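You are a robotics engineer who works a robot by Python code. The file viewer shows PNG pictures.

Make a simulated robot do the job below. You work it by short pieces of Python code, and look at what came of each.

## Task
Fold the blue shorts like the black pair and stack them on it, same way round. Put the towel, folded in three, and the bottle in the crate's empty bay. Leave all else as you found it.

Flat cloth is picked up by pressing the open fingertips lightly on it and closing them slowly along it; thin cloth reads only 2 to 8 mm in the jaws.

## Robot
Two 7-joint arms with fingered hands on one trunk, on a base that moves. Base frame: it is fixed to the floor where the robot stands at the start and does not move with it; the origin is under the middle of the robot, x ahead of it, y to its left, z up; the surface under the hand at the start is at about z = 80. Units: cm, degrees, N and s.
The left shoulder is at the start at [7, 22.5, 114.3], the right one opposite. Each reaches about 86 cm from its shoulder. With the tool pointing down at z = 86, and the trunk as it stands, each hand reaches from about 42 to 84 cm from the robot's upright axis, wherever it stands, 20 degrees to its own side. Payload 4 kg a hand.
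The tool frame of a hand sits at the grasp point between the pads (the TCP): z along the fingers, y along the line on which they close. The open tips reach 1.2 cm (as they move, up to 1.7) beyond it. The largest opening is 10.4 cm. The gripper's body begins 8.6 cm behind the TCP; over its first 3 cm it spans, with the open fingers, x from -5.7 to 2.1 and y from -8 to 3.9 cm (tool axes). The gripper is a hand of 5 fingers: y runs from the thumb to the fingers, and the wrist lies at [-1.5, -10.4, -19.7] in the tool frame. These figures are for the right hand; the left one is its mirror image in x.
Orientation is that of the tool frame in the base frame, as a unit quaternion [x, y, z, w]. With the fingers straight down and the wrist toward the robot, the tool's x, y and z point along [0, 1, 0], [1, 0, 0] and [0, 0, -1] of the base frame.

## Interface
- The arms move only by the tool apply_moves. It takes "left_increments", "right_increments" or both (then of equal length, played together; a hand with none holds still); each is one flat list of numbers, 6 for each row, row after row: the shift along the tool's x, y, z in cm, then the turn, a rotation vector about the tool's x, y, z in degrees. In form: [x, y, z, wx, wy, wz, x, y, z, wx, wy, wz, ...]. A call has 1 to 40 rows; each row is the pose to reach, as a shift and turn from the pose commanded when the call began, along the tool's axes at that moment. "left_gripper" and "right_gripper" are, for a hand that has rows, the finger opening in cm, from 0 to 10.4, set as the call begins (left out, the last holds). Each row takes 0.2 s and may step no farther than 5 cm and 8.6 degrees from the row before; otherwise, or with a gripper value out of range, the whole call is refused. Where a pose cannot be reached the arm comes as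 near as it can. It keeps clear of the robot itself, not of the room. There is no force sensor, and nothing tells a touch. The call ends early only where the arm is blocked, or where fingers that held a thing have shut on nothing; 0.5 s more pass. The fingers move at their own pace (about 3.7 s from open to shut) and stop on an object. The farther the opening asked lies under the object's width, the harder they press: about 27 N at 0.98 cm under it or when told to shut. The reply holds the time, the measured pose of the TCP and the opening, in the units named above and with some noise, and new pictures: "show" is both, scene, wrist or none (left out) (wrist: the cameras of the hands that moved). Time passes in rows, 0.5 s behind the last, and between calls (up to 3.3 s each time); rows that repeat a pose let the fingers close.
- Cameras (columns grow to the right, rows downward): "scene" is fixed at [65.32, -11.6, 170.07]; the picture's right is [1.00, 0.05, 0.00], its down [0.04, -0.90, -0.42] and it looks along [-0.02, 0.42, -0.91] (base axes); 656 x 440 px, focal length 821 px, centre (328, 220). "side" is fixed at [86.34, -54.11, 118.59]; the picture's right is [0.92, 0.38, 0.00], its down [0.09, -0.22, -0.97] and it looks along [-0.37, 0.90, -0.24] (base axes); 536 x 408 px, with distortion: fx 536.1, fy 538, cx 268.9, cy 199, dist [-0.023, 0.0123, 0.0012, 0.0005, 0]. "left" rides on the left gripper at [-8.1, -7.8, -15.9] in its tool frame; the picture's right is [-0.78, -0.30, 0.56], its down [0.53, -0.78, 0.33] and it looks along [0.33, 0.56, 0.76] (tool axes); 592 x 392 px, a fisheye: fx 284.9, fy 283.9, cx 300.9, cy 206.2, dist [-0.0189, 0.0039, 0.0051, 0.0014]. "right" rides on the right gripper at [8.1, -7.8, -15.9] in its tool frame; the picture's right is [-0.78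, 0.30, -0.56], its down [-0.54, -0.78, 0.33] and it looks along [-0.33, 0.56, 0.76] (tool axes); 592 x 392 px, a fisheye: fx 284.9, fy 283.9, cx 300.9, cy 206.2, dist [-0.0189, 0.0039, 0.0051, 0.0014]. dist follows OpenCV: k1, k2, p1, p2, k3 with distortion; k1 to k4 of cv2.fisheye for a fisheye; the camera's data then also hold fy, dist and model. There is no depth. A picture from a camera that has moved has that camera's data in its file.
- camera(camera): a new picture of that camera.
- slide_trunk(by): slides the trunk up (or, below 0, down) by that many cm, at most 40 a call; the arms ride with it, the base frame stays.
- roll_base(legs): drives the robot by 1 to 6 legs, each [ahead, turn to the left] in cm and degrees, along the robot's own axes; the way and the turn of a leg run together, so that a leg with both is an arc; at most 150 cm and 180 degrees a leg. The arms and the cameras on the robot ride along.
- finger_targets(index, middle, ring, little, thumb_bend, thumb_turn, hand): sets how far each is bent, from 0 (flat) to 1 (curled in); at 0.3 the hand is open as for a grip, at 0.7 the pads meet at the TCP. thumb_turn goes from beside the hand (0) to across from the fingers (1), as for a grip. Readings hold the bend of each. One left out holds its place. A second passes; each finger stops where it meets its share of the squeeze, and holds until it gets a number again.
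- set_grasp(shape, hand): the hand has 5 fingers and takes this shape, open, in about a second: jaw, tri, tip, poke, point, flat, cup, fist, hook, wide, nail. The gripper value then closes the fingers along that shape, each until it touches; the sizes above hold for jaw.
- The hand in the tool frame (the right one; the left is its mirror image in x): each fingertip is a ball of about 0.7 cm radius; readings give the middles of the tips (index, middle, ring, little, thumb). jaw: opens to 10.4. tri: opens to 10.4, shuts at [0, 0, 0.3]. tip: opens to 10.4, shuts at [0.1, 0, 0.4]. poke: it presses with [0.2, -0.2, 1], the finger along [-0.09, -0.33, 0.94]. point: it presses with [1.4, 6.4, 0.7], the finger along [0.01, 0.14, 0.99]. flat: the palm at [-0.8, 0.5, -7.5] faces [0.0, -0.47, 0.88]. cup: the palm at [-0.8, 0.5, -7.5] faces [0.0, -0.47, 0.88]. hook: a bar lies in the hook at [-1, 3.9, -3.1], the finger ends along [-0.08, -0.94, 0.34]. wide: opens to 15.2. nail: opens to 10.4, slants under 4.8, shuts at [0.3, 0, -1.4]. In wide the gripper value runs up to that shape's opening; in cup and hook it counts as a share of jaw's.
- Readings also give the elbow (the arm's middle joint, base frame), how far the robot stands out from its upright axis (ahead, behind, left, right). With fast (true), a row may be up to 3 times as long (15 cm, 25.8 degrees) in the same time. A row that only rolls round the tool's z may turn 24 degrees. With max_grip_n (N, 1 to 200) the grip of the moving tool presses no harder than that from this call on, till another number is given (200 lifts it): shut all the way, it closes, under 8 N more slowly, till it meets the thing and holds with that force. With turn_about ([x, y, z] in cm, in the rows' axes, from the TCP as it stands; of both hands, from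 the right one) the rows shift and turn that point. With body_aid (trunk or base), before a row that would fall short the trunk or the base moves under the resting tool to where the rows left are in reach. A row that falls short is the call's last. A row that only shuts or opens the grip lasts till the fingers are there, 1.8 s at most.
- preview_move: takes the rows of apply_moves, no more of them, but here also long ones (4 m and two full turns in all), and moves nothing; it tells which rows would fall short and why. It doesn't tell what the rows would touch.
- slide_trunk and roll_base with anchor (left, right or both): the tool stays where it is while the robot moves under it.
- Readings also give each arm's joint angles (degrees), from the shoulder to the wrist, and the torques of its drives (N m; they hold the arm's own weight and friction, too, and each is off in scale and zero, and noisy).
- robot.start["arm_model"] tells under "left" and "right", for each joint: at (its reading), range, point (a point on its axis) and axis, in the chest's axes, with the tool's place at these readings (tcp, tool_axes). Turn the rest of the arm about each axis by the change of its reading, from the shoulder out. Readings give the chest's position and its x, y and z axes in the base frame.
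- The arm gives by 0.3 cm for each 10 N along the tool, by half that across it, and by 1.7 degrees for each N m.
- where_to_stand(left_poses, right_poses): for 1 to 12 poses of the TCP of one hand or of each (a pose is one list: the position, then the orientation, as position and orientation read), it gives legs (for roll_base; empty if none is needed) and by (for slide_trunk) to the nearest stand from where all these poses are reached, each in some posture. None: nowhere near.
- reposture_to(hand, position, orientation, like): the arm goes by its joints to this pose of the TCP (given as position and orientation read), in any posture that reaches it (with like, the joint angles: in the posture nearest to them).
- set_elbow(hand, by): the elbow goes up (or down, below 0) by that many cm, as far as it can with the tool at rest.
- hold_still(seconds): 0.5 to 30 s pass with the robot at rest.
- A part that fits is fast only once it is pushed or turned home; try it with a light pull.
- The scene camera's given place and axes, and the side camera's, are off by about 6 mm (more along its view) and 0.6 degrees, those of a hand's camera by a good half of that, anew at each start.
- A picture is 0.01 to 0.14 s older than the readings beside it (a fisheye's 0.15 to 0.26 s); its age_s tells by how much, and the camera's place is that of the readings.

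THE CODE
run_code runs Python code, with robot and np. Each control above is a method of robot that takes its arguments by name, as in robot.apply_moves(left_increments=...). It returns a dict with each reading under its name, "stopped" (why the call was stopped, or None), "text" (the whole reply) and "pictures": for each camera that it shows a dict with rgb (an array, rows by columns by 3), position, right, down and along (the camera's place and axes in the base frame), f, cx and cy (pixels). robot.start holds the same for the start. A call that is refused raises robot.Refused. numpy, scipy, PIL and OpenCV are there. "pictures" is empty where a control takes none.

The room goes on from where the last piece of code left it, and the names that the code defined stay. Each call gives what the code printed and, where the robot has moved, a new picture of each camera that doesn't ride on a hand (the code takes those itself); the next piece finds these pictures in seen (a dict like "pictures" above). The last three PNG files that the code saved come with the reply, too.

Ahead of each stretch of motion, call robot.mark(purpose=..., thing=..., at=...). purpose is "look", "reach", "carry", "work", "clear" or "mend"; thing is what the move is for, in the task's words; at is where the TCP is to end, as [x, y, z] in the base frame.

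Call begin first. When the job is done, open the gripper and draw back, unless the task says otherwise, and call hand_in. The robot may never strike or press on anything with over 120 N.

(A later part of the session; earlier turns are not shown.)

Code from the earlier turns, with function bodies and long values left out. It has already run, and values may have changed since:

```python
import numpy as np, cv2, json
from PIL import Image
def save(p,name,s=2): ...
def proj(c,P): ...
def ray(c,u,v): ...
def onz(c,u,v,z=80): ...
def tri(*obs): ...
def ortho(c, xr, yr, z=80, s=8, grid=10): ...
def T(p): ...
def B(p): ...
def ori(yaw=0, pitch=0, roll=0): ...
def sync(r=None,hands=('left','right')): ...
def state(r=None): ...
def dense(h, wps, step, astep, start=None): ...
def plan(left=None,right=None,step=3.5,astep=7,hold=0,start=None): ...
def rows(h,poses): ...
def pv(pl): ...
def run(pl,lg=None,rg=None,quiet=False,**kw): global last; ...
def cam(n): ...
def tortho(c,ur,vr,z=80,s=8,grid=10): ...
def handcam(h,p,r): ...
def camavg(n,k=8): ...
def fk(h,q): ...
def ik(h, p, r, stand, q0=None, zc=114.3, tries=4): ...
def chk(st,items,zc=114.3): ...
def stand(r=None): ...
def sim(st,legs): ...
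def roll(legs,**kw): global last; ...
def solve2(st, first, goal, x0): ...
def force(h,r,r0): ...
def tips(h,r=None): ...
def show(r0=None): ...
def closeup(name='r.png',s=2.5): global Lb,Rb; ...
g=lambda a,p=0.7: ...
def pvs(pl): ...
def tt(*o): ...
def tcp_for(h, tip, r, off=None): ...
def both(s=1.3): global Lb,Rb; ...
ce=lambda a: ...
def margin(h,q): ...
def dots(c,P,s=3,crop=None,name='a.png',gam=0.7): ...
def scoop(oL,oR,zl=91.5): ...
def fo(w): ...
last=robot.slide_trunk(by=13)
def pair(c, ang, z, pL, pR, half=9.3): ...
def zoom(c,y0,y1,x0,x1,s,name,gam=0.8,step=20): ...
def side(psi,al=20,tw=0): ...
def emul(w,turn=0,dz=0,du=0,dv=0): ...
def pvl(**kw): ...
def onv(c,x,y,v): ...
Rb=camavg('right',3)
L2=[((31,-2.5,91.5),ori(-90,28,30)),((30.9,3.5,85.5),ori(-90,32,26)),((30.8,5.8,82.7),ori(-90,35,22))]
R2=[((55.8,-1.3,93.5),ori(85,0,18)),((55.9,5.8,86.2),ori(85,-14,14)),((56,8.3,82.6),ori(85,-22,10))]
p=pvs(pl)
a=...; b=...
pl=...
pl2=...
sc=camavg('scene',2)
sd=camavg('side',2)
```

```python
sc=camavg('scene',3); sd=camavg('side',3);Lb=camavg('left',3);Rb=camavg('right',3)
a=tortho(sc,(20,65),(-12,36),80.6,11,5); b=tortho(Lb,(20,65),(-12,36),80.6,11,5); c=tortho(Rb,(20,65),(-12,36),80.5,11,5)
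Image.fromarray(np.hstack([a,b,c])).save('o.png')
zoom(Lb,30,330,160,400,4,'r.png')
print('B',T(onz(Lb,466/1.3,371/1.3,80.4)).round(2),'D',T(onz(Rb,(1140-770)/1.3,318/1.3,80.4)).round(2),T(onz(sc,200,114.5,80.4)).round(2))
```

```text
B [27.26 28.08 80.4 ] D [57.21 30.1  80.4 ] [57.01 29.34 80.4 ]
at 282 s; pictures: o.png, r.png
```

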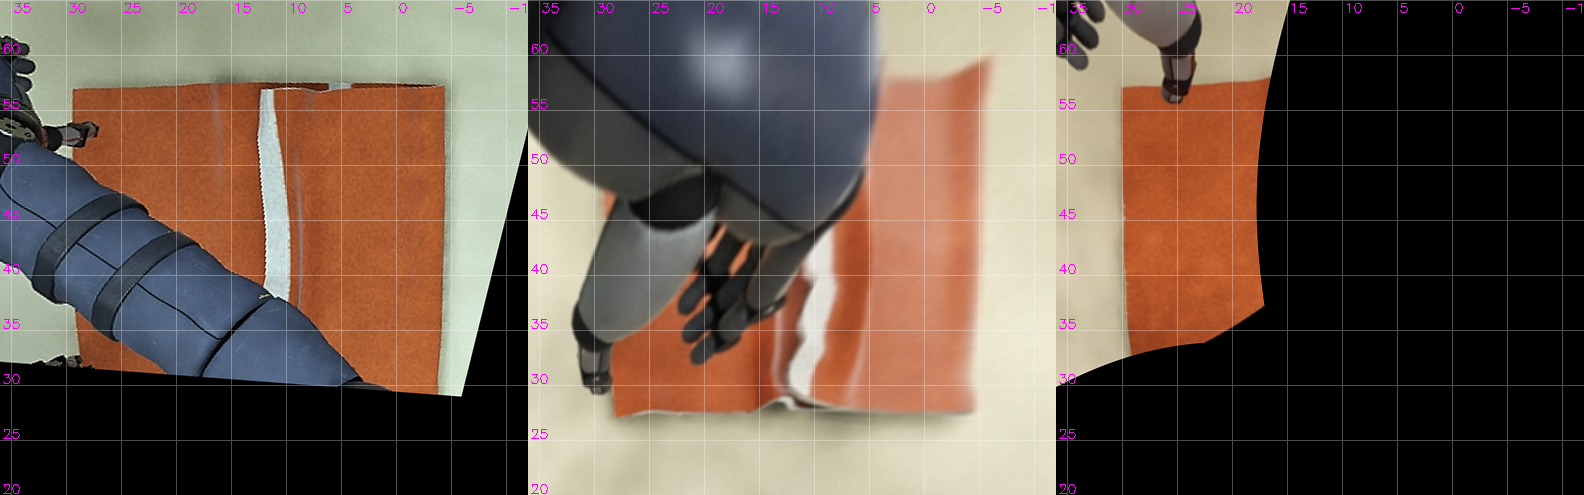

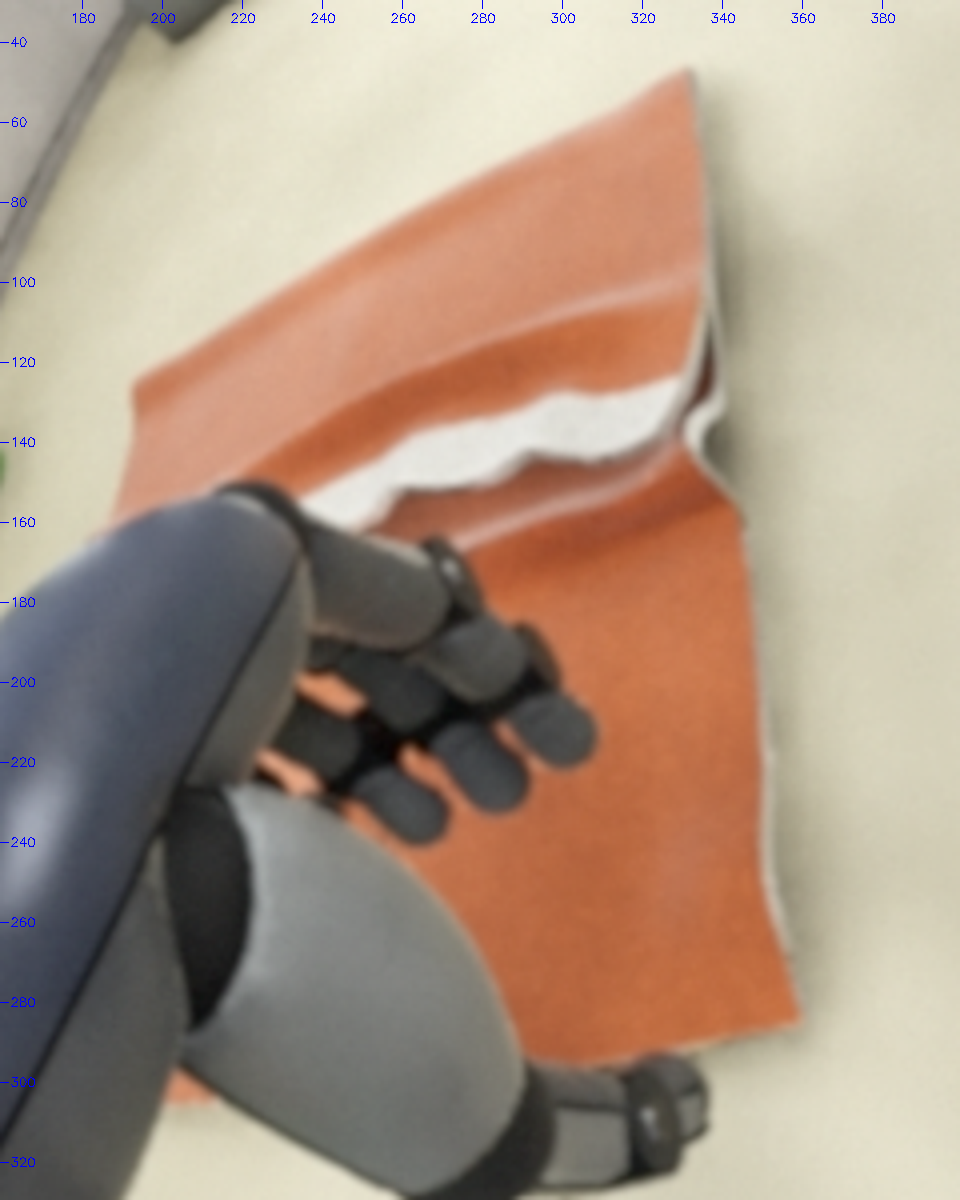

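```python
def dv(a): return np.array([np.cos(np.radians(a)),np.sin(np.radians(a)),0])
PL=np.array([29.2,26.3,81.15]);RL=ori(-70,2);PR=np.array([55.1,28.65,81.2]);RR=ori(65,-1.5)
r0=last
pl=plan(left=[(PL+[0,0,1.6],RL),(PL,RL)],right=[(PR+[0,0,1.6],RR),(PR,RR)],step=1.6,astep=6)
print(pvs(pl))
run(pl,quiet=True);show(r0)
closeup('a.png',2.5)
pl=plan(left=[(PL+dv(-70)*2.6+[0,0,-0.05],RL)],right=[(PR-dv(65)*2.6+[0,0,-0.08],RR)],step=0.27,astep=6,hold=1)
run(pl,lg=0,rg=0,max_grip_n=20);show(r0)
closeup('r.png',2.5)
```

```text
every row is in reach
left tips [[29.95, 22.86, 81.06], [31.36, 23.39, 81.04], [32.95, 23.91, 81.35], [34.51, 24.29, 82.61], [28.07, 29.59, 80.82]] bend [0.5, 0.5, 0.49, 0.49, 0.5, 1.0] F [ 2.4 -4.1 -1.4]
right tips [[55.85, 32.0, 80.89], [57.44, 31.27, 80.83], [59.0, 30.77, 81.19], [60.38, 30.28, 82.51], [53.51, 25.6, 81.14]] bend [0.49, 0.5, 0.49, 0.49, 0.48, 1.0] F [0.6 1.  1.3]
left T [30.14 23.67 81.41] cmdT [30.09 23.86 81.1 ] angerr 0.6 w 0.0 q [65.5, 44.1, -110.6, 108.0, -109.2, 23.4, 161.6] elb [ 13.  58. 116.]
right T [53.89 26.42 81.37] cmdT [54.   26.29 81.12] angerr 0.2 w 0.0 q [51.6, 6.3, -66.3, 54.6, 55.5, -46.3, -11.0] elb [ 33.  -8. 107.]
t 286.4 stopped None base [-6.41, 6.44, 30.3] chest [-6.9, 6.02, 127.18]
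left tips [[29.67, 23.15, 81.02], [31.24, 23.87, 80.92], [32.77, 24.72, 81.47], [34.28, 25.04, 82.64], [29.61, 25.21, 80.96]] bend [0.69, 0.71, 0.72, 0.72, 0.7, 1.0] F [ 2.5 -4.3  2.2]
right tips [[53.52, 27.13, 80.8], [55.09, 26.35, 80.81], [56.28, 25.33, 81.36], [57.93, 24.83, 82.53], [53.36, 25.34, 81.06]] bend [0.69, 0.7, 0.72, 0.72, 0.68, 1.0] F [-0.9  0.6  4.6]
at 286 s; pictures: scene, side, a.png, r.png
```

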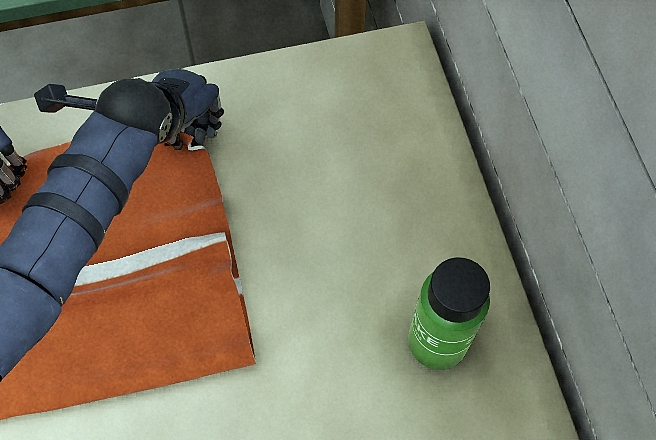

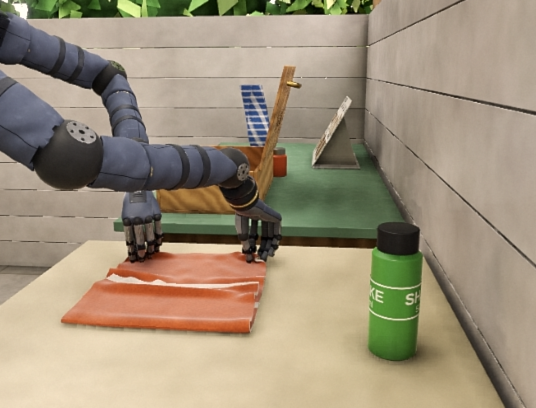

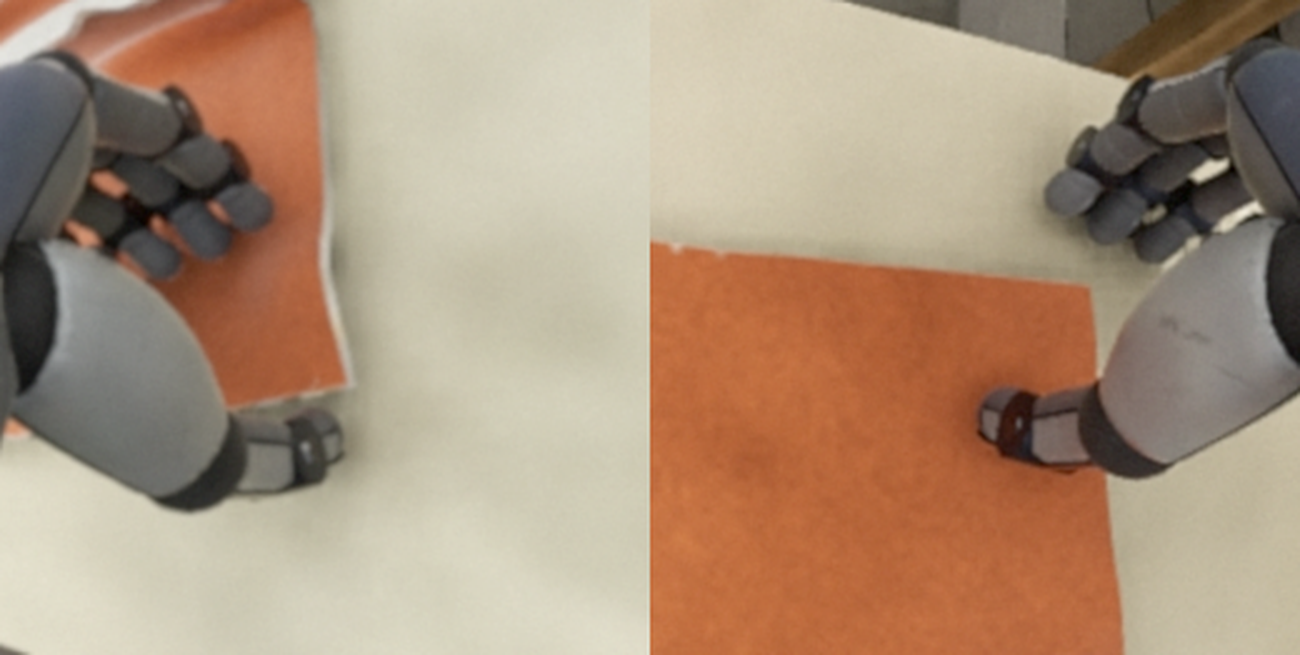

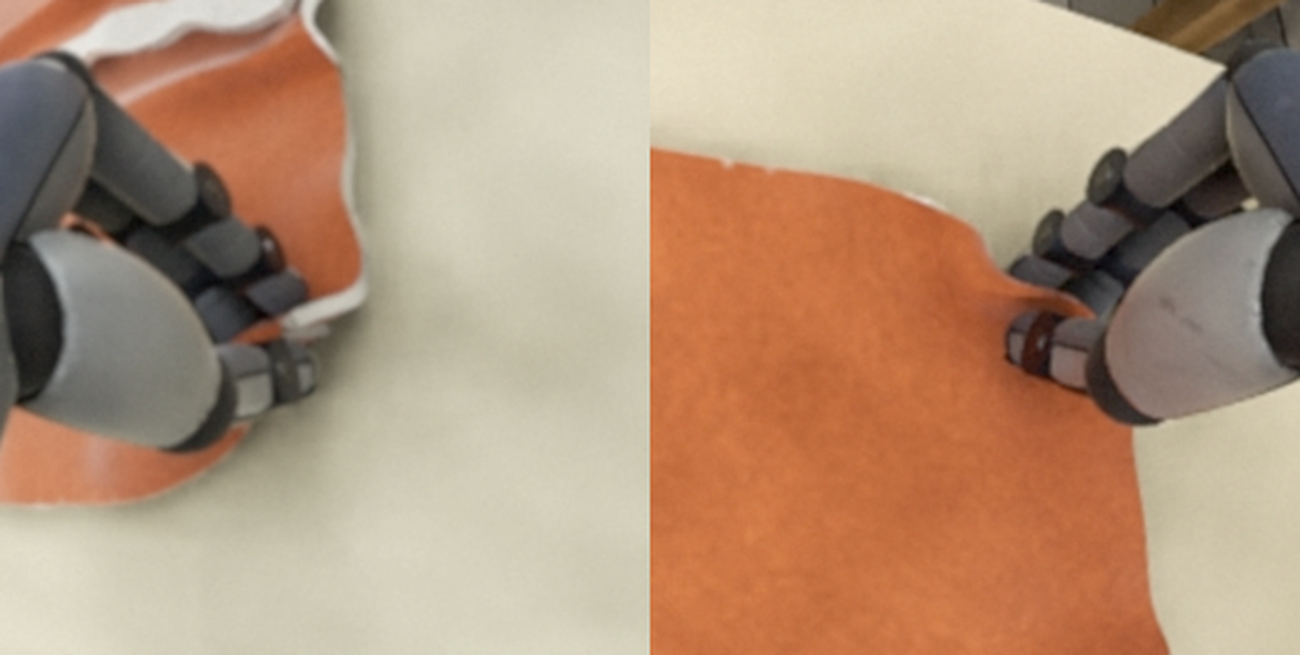

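```python
robot.mark(purpose='work',thing='towel, second fold',at=B((54.2,2.3,83.6)).tolist())
L1=[((30.05,24.5,83.2),ori(-72,2)),((30,24.3,87),ori(-78,2)),((30,21,90.8),ori(-84,0)),((30,16.5,92.4),ori(-90,-2))]
R1=[((54.05,26.5,83.2),ori(67,-1)),((54.2,25.8,87.4),ori(75,0)),((54.2,22,91.4),ori(82,4)),((54.2,17,93.2),ori(90,8))]
L2=[((30,10,91.5),ori(-95,-8)),((30,5,88),ori(-100,-14)),((30,2.4,83.8),ori(-104,-20))]
R2=[((54.2,10,92.2),ori(95,15)),((54.2,4.6,88.3),ori(100,22)),((54.2,2.0,83.8),ori(104,28))]
pa=plan(left=L1+L2,right=R1+R2,step=2,astep=5);print(pvs(pa))
pl=plan(left=L1,right=R1,step=1.6,astep=5)
run(pl)
sc=camavg('scene',2); sd=camavg('side',2);both(1.3)
zoom(sd,200,360,0,300,4,'sd.png')
```

```text
every row is in reach
left T [30.01 16.47 92.44] cmdT [30.  16.5 92.4] angerr 0.3 w 0.0 q [81.5, 32.3, -108.3, 114.5, -91.3, 40.0, 153.7] elb [ 21.  54. 122.]
right T [54.2  16.96 93.16] cmdT [54.2 17.  93.2] angerr 0.2 w 0.0 q [53.2, 26.0, -55.8, 74.5, 85.3, -60.6, -46.5] elb [ 35. -19. 110.]
t 290.2 stopped None base [-6.4, 6.44, 30.3] chest [-6.8, 6.14, 127.22]
at 290 s; pictures: scene, side, r.png, sd.png
```

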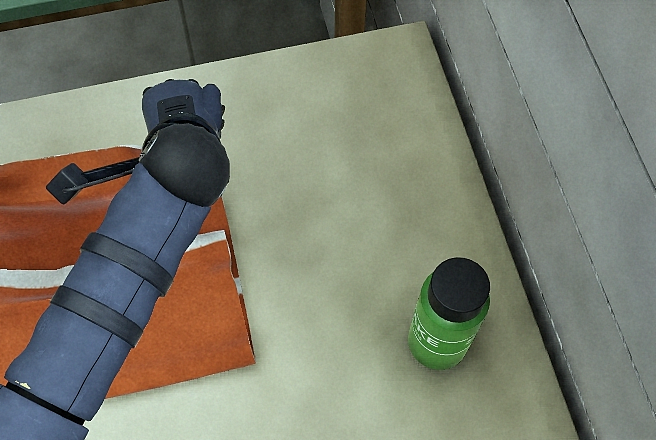

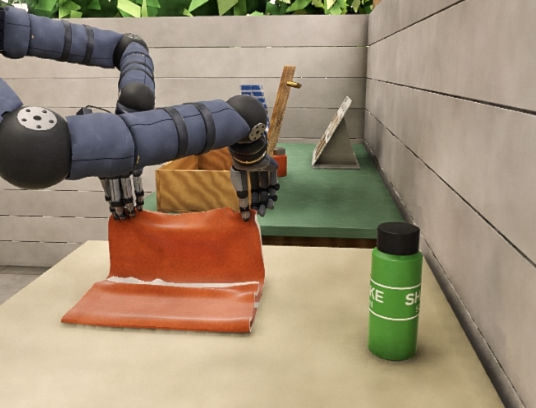

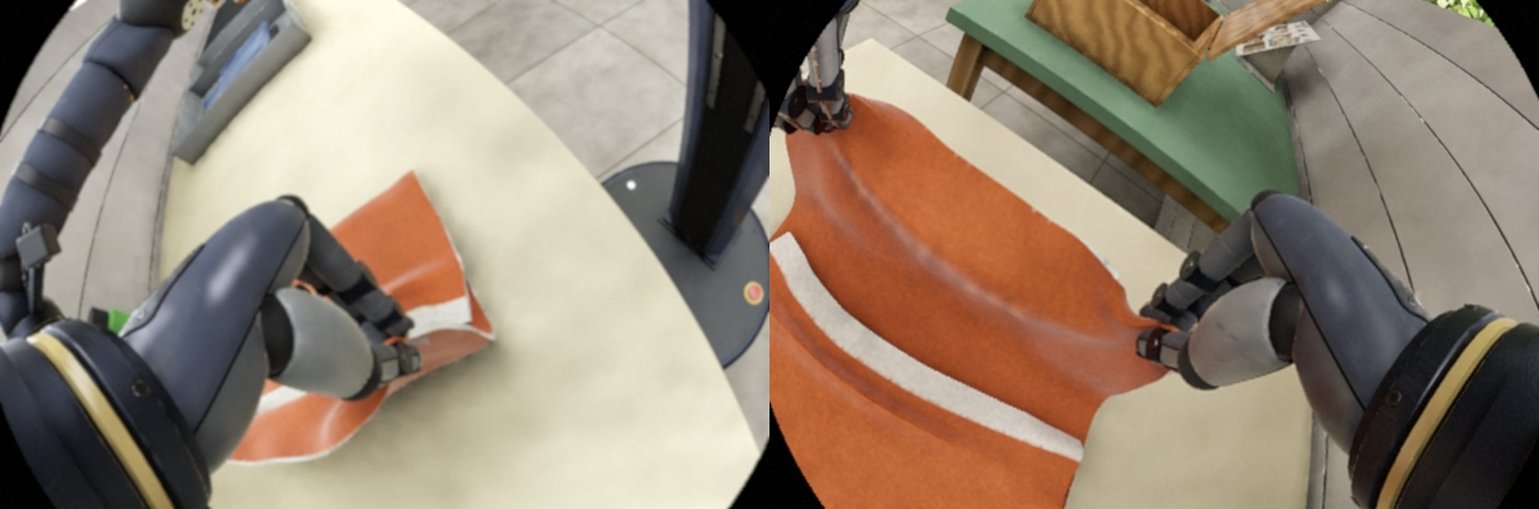

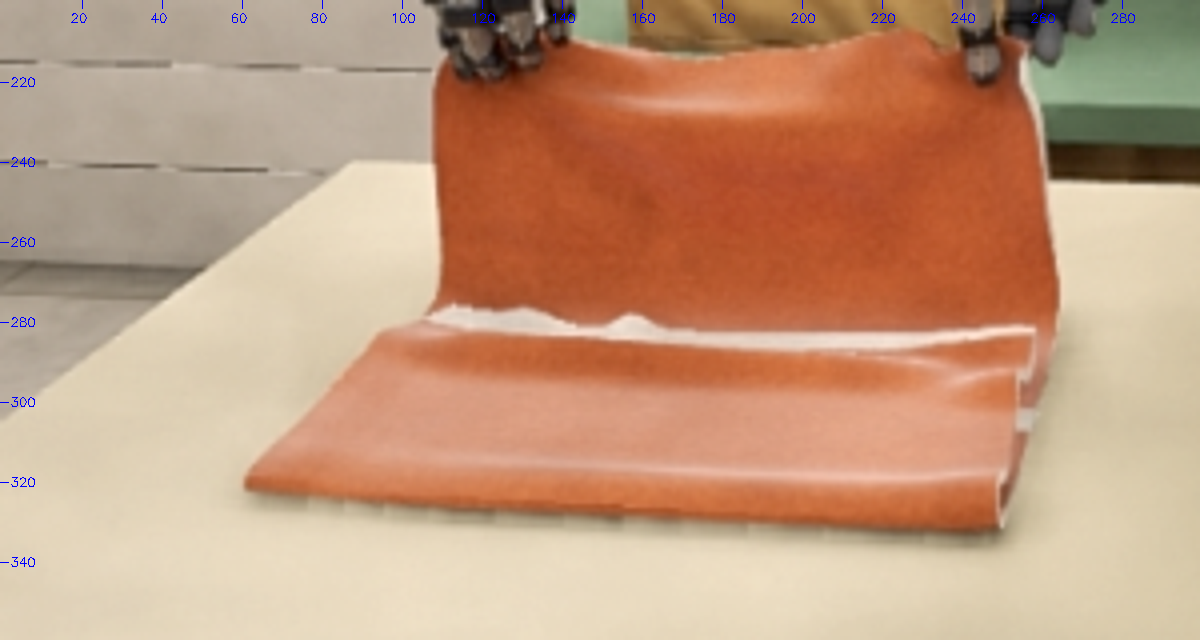

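```python
L2=[((30,10,91.5),ori(-95,-10)),((30,5.2,88),ori(-100,-20)),((30,2.6,83.9),ori(-104,-30))]
R2=[((54.3,10,92.2),ori(95,18)),((54.4,4.6,88.3),ori(100,28)),((54.5,1.9,83.9),ori(104,36))]
pl=plan(left=L2,right=R2,step=1.7,astep=5);p=pvs(pl);print(p)
if 'every row' in p:
    run(pl);show()
    sc=camavg('scene',2); sd=camavg('side',2);both(1.3)
    zoom(sd,220,360,0,300,4,'sd.png')
    a=tortho(sc,(20,65),(-14,26),81.2,14,5); b=tortho(Rb,(20,65),(-14,26),81.2,14,5)
    Image.fromarray(np.hstack([a,b])).save('o.png')
```

```text
every row is in reach
left T [30.06  2.54 83.89] cmdT [30.   2.6 83.9] angerr 0.3 w 0.0 q [72.7, -11.5, -112.0, 83.8, -103.7, 63.9, 163.1] elb [ 28.  30. 117.]
right T [54.49  1.87 83.86] cmdT [54.5  1.9 83.9] angerr 0.2 w 0.0 q [45.9, 24.0, -37.1, 26.5, 117.1, -90.1, -113.9] elb [ 33. -19. 107.]
t 293.3 stopped None base [-6.4, 6.44, 30.3] chest [-6.76, 6.13, 127.22]
left tips [[29.88, 2.46, 83.37], [31.11, 2.26, 83.55], [32.82, 1.93, 83.98], [34.13, 0.79, 84.85], [30.48, 4.01, 84.17]] bend [0.69, 0.71, 0.72, 0.72, 0.7, 1.0] F 
right tips [[53.86, 2.28, 83.62], [55.5, 2.72, 83.71], [57.03, 2.51, 83.87], [58.8, 2.41, 84.94], [54.55, 1.16, 82.99]] bend [0.68, 0.7, 0.72, 0.72, 0.68, 1.0] F
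at 293 s; pictures: scene, side, r.png, sd.png, o.png
```

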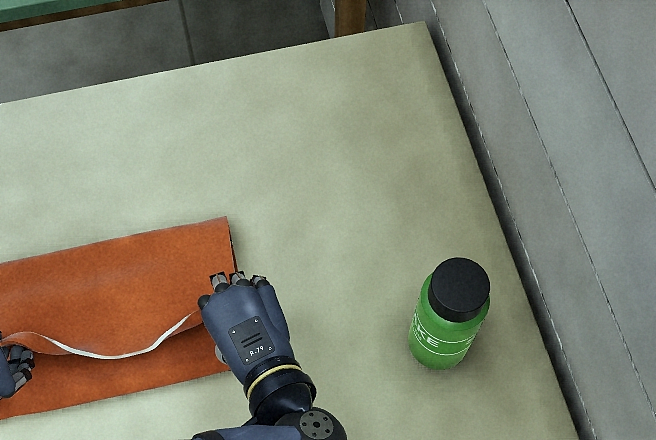

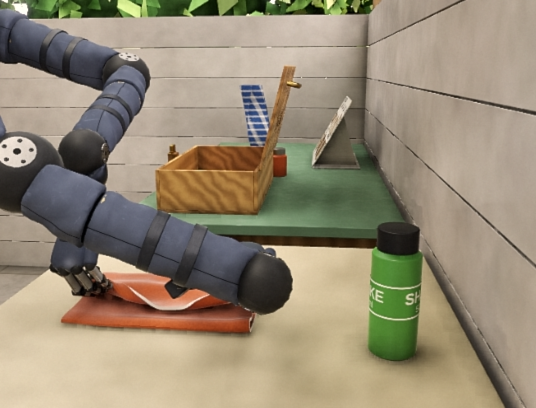

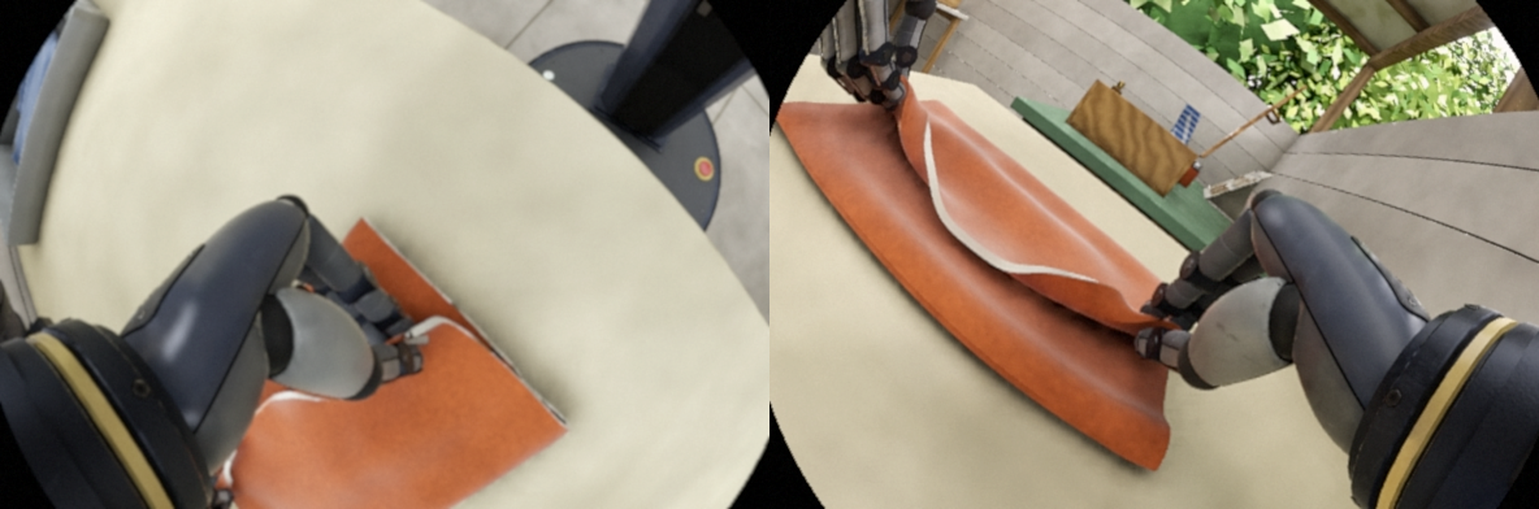

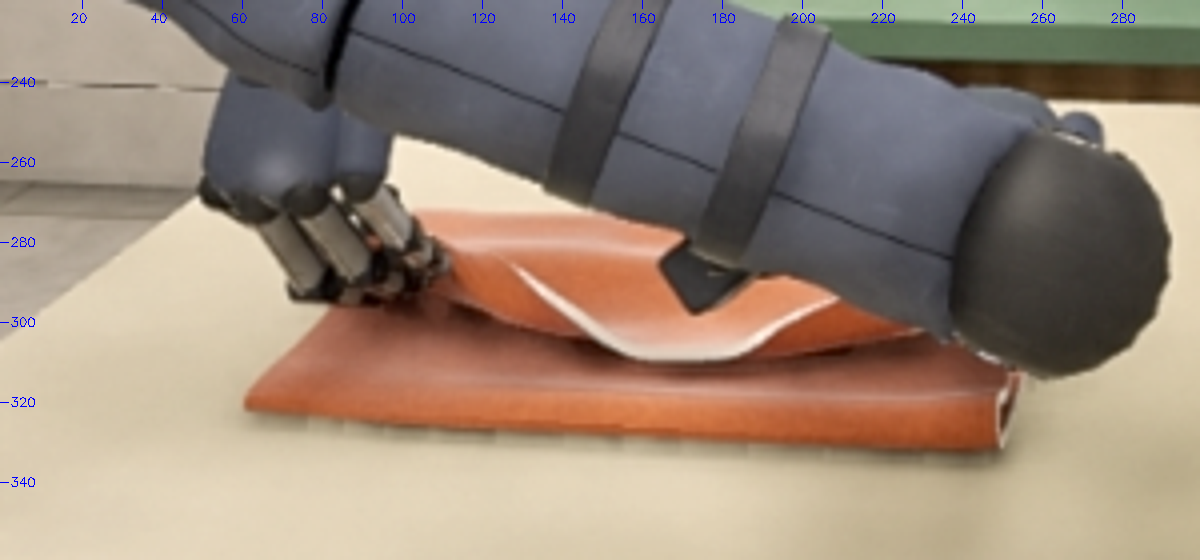

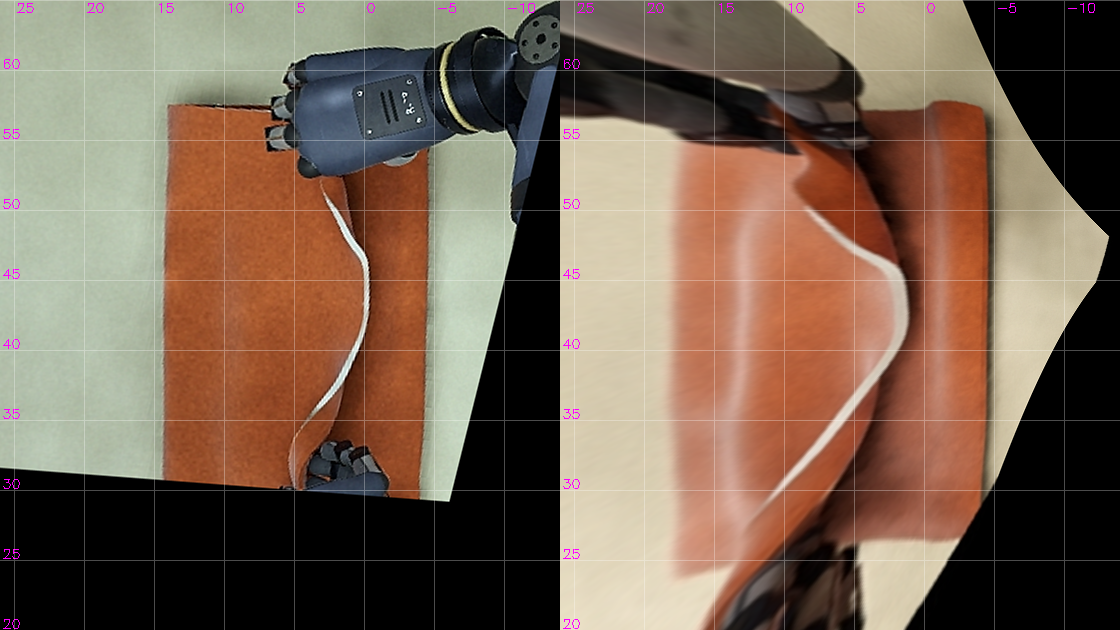

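```python
pl=plan(left=[((30,0.4,84),ori(-104,-30))],right=[((54.5,0.2,84),ori(104,36))],step=0.8,astep=5)
print(pvs(pl));run(pl,quiet=True)
robot.mark(purpose='clear',thing='towel, second flap',at=B((54.5,-4,88)).tolist())
pl=plan(left=[((30,-0.6,84.5),ori(-103,-24)),((30,-2.6,85),ori(-100,-14)),((30.3,-4,88),ori(-95,-10))],
        right=[((54.5,-0.8,84.5),ori(103,30)),((54.5,-2.8,85),ori(100,18)),((54.3,-4,88),ori(95,12))],step=0.9,astep=2.6)
print(len(pl['left']),pvs(pl));run(pl,lg=4.6,rg=4.6)
sc=camavg('scene',2); sd=camavg('side',2);both(1.3)
zoom(sd,220,360,0,300,4,'sd.png')
a=tortho(sc,(20,65),(-14,26),81.2,14,5); b=tortho(Rb,(20,65),(-14,26),81.2,14,5)
Image.fromarray(np.hstack([a,b])).save('o.png')
```

```text
every row is in reach
12 every row is in reach
left T [30.31 -4.   87.96] cmdT [30.3 -4.  88. ] angerr 0.3 w 4.69 q [55.5, -5.6, -88.3, 87.0, -115.9, 67.3, 161.0] elb [ 24.  33. 109.]
right T [54.29 -4.09 87.95] cmdT [54.3 -4.  88. ] angerr 0.3 w 4.62 q [39.6, 44.9, -43.4, 69.7, 105.6, -70.5, -80.6] elb [ 29. -30. 109.]
t 297.4 stopped None base [-6.4, 6.44, 30.3] chest [-6.8, 6.09, 127.23]
at 297 s; pictures: scene, side, r.png, sd.png, o.png
```

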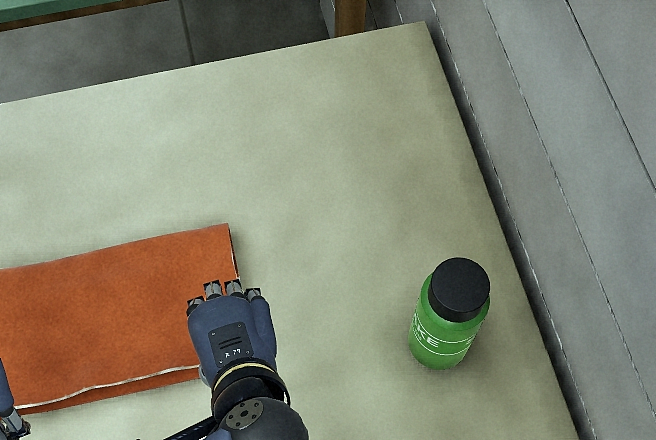

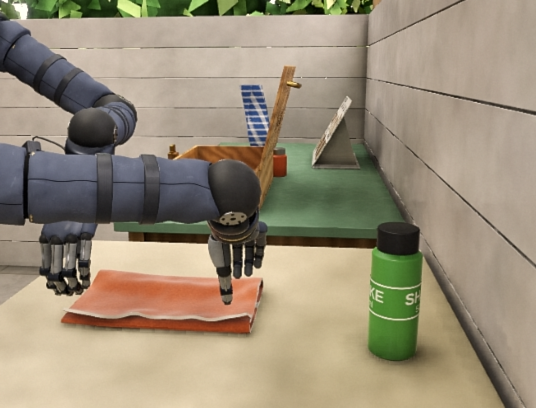

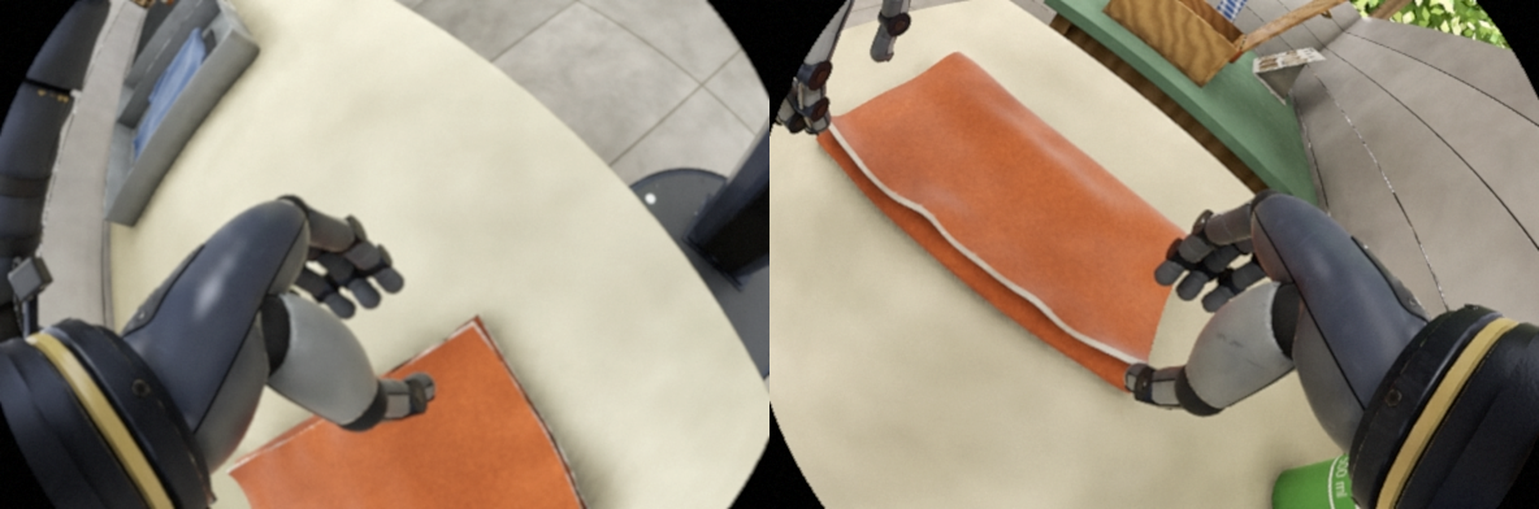

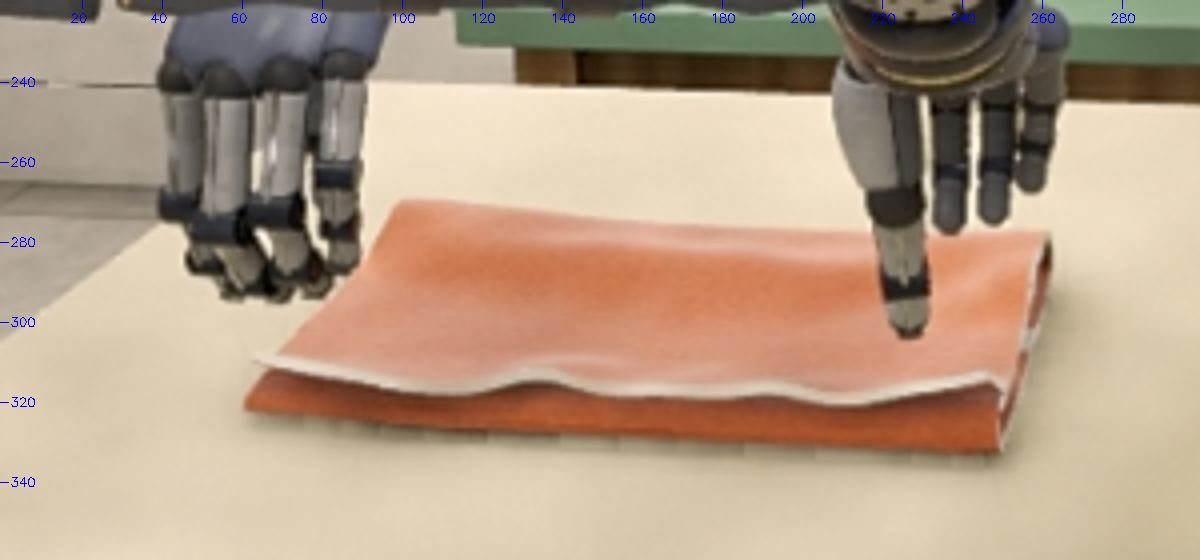

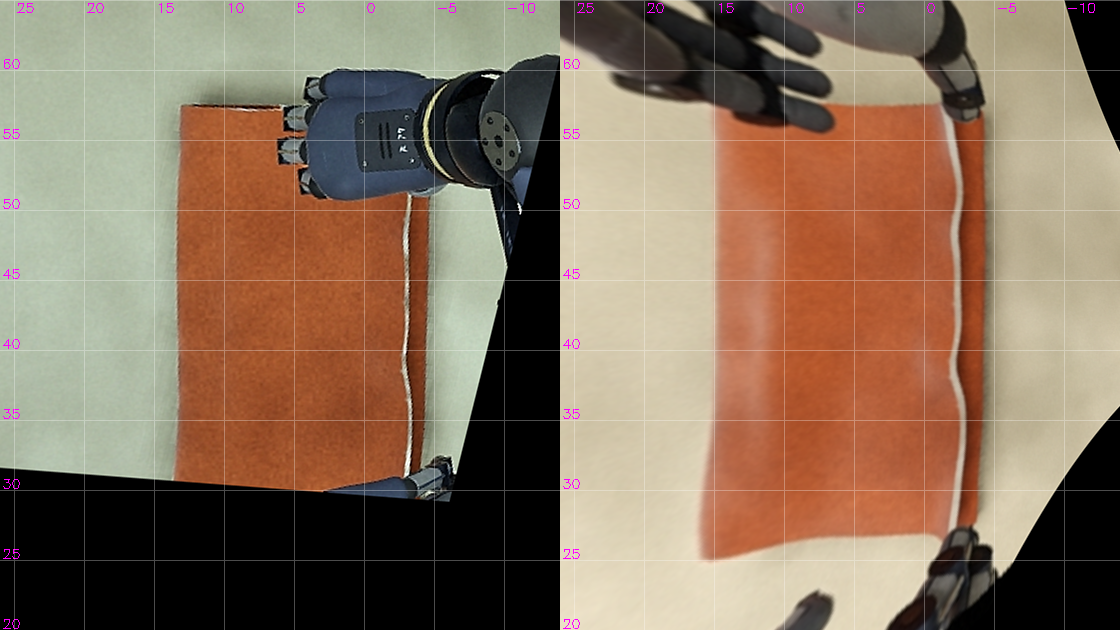

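```python
Lb=camavg('left',3);Rb=camavg('right',3);sc=camavg('scene',3)
a=tortho(Lb,(24,61),(-9,6),80.9,22,1); b=tortho(Rb,(24,61),(-9,6),80.7,22,1); c=tortho(sc,(24,61),(-9,6),80.8,22,1)
Image.fromarray(np.hstack([a,b,c])).save('o.png')
PL=np.array([32.3,-2.3,81.72]);PR=np.array([52.3,-2.6,81.72])
pa=plan(left=[(PL+[0,0,2.5],ori(-90,-11)),(PL,ori(-90,-11)),(PL+[0,2.1,0.03],ori(-90,-20)),((32.3,6,95),ori(-90,0)),((32.3,8,103),ori(-90,0))],
        right=[(PR+[0,0,2.5],ori(90,11)),(PR,ori(90,11)),(PR+[0,2.1,0.03],ori(90,20)),((52.3,6,95),ori(90,0)),((52.3,8,103),ori(90,0))],step=2,astep=5)
print(pvs(pa))
```

```text
every row is in reach
at 297 s; pictures: scene, side, o.png
```

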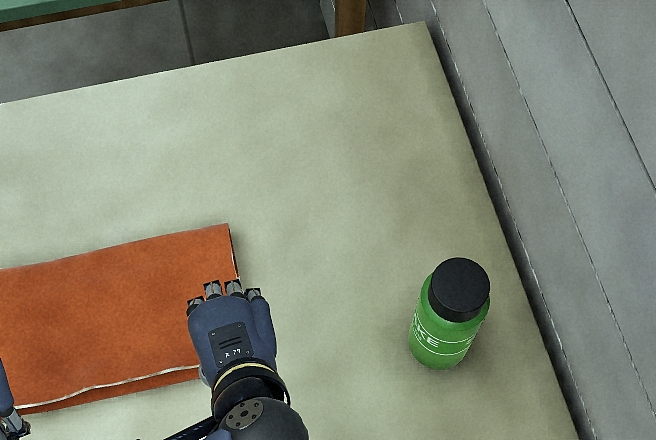

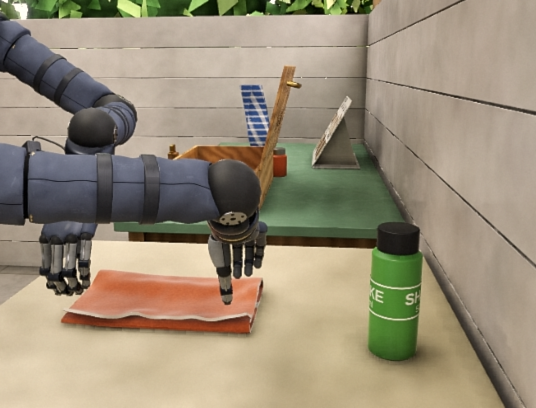

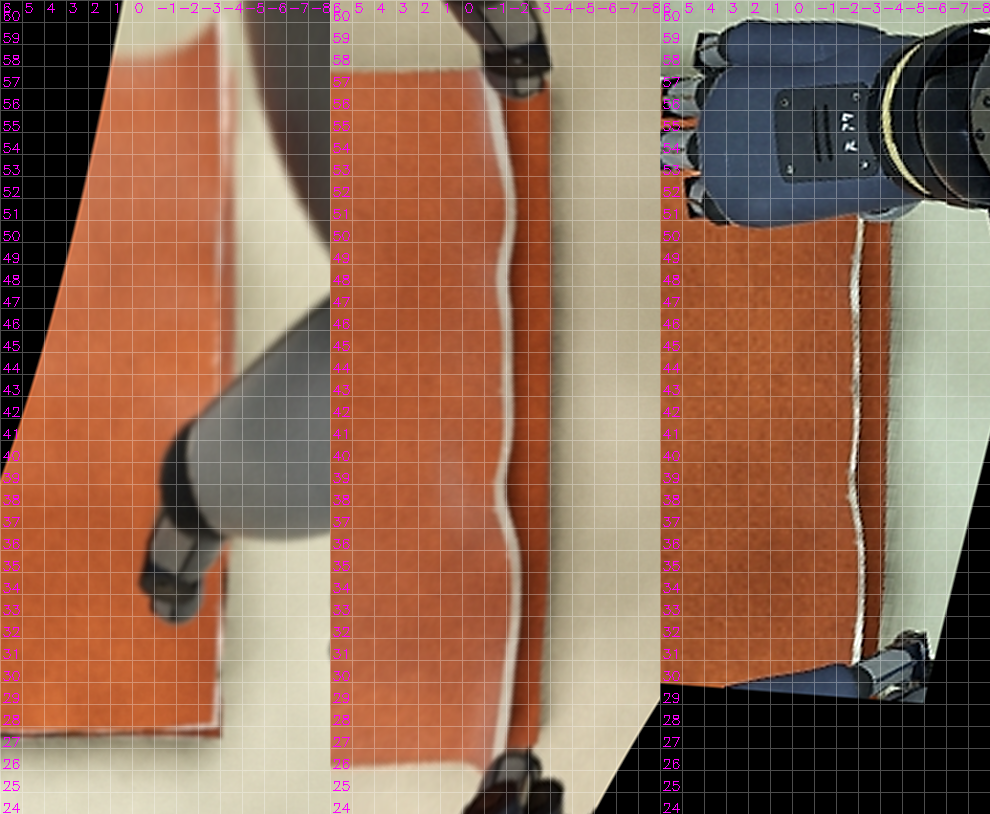

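```python
robot.mark(purpose='reach',thing='folded towel',at=B((52.3,-2.6,81.7)).tolist())
PL=np.array([32.3,-2.7,81.7]);PR=np.array([52.3,-2.6,81.7])
r0=last
pl=plan(left=[(PL+[0,0,2.8],ori(-90,-11)),(PL,ori(-90,-11))],right=[(PR+[0,0,2.8],ori(90,11)),(PR,ori(90,11))],step=1.4,astep=5)
run(pl,quiet=True);show(r0)
closeup('a.png',2.5)
pl=plan(left=[(PL+[0,2.1,0.03],ori(-90,-19))],right=[(PR+[0,2.1,0.03],ori(90,19))],step=0.27,astep=6,hold=1)
run(pl,lg=0,rg=0,max_grip_n=20);show(r0)
closeup('r.png',2.5)
sd=camavg('side',2);zoom(sd,220,360,0,300,4,'sd.png')
```

```text
left tips [[31.69, -5.58, 80.77], [33.35, -5.6, 80.72], [35.01, -5.79, 81.13], [36.54, -6.21, 82.36], [32.2, 0.39, 82.05]] bend [0.52, 0.53, 0.52, 0.52, 0.51, 1.0] F [ 1.4 -1.8 -0.5]
right tips [[51.69, 0.28, 82.05], [53.42, 0.28, 81.92], [55.05, 0.23, 82.42], [56.46, 0.19, 83.57], [52.31, -5.66, 80.85]] bend [0.52, 0.52, 0.53, 0.52, 0.53, 1.0] F [0.5 0.3 3.7]
left T [32.31 -0.64 81.77] cmdT [32.3  -0.6  81.73] angerr 0.1 w 0.0 q [51.0, -6.7, -89.5, 77.7, -122.9, 69.8, 160.5] elb [ 23.  32. 107.]
right T [52.24 -0.57 81.94] cmdT [52.3  -0.5  81.73] angerr 0.3 w 0.24 q [30.1, 39.9, -39.7, 67.6, 108.1, -61.2, -86.5] elb [ 26. -29. 105.]
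t 301.3 stopped None base [-6.4, 6.44, 30.4] chest [-6.87, 6.09, 127.22]
left tips [[31.66, -0.9, 81.3], [33.48, -0.74, 81.19], [35.06, -0.59, 81.71], [36.66, -1.26, 82.83], [32.33, 1.04, 81.86]] bend [0.68, 0.7, 0.72, 0.72, 0.7, 1.0] F [ 2.3 -2.3  1.7]
right tips [[51.67, -0.04, 81.76], [53.34, 0.01, 81.54], [55.05, -0.39, 81.91], [56.51, -0.65, 83.24], [52.18, -2.21, 81.0]] bend [0.7, 0.7, 0.71, 0.71, 0.63, 1.0] F [ 1.  -0.2  5.2]
at 302 s; pictures: scene, side, a.png, r.png, sd.png
```

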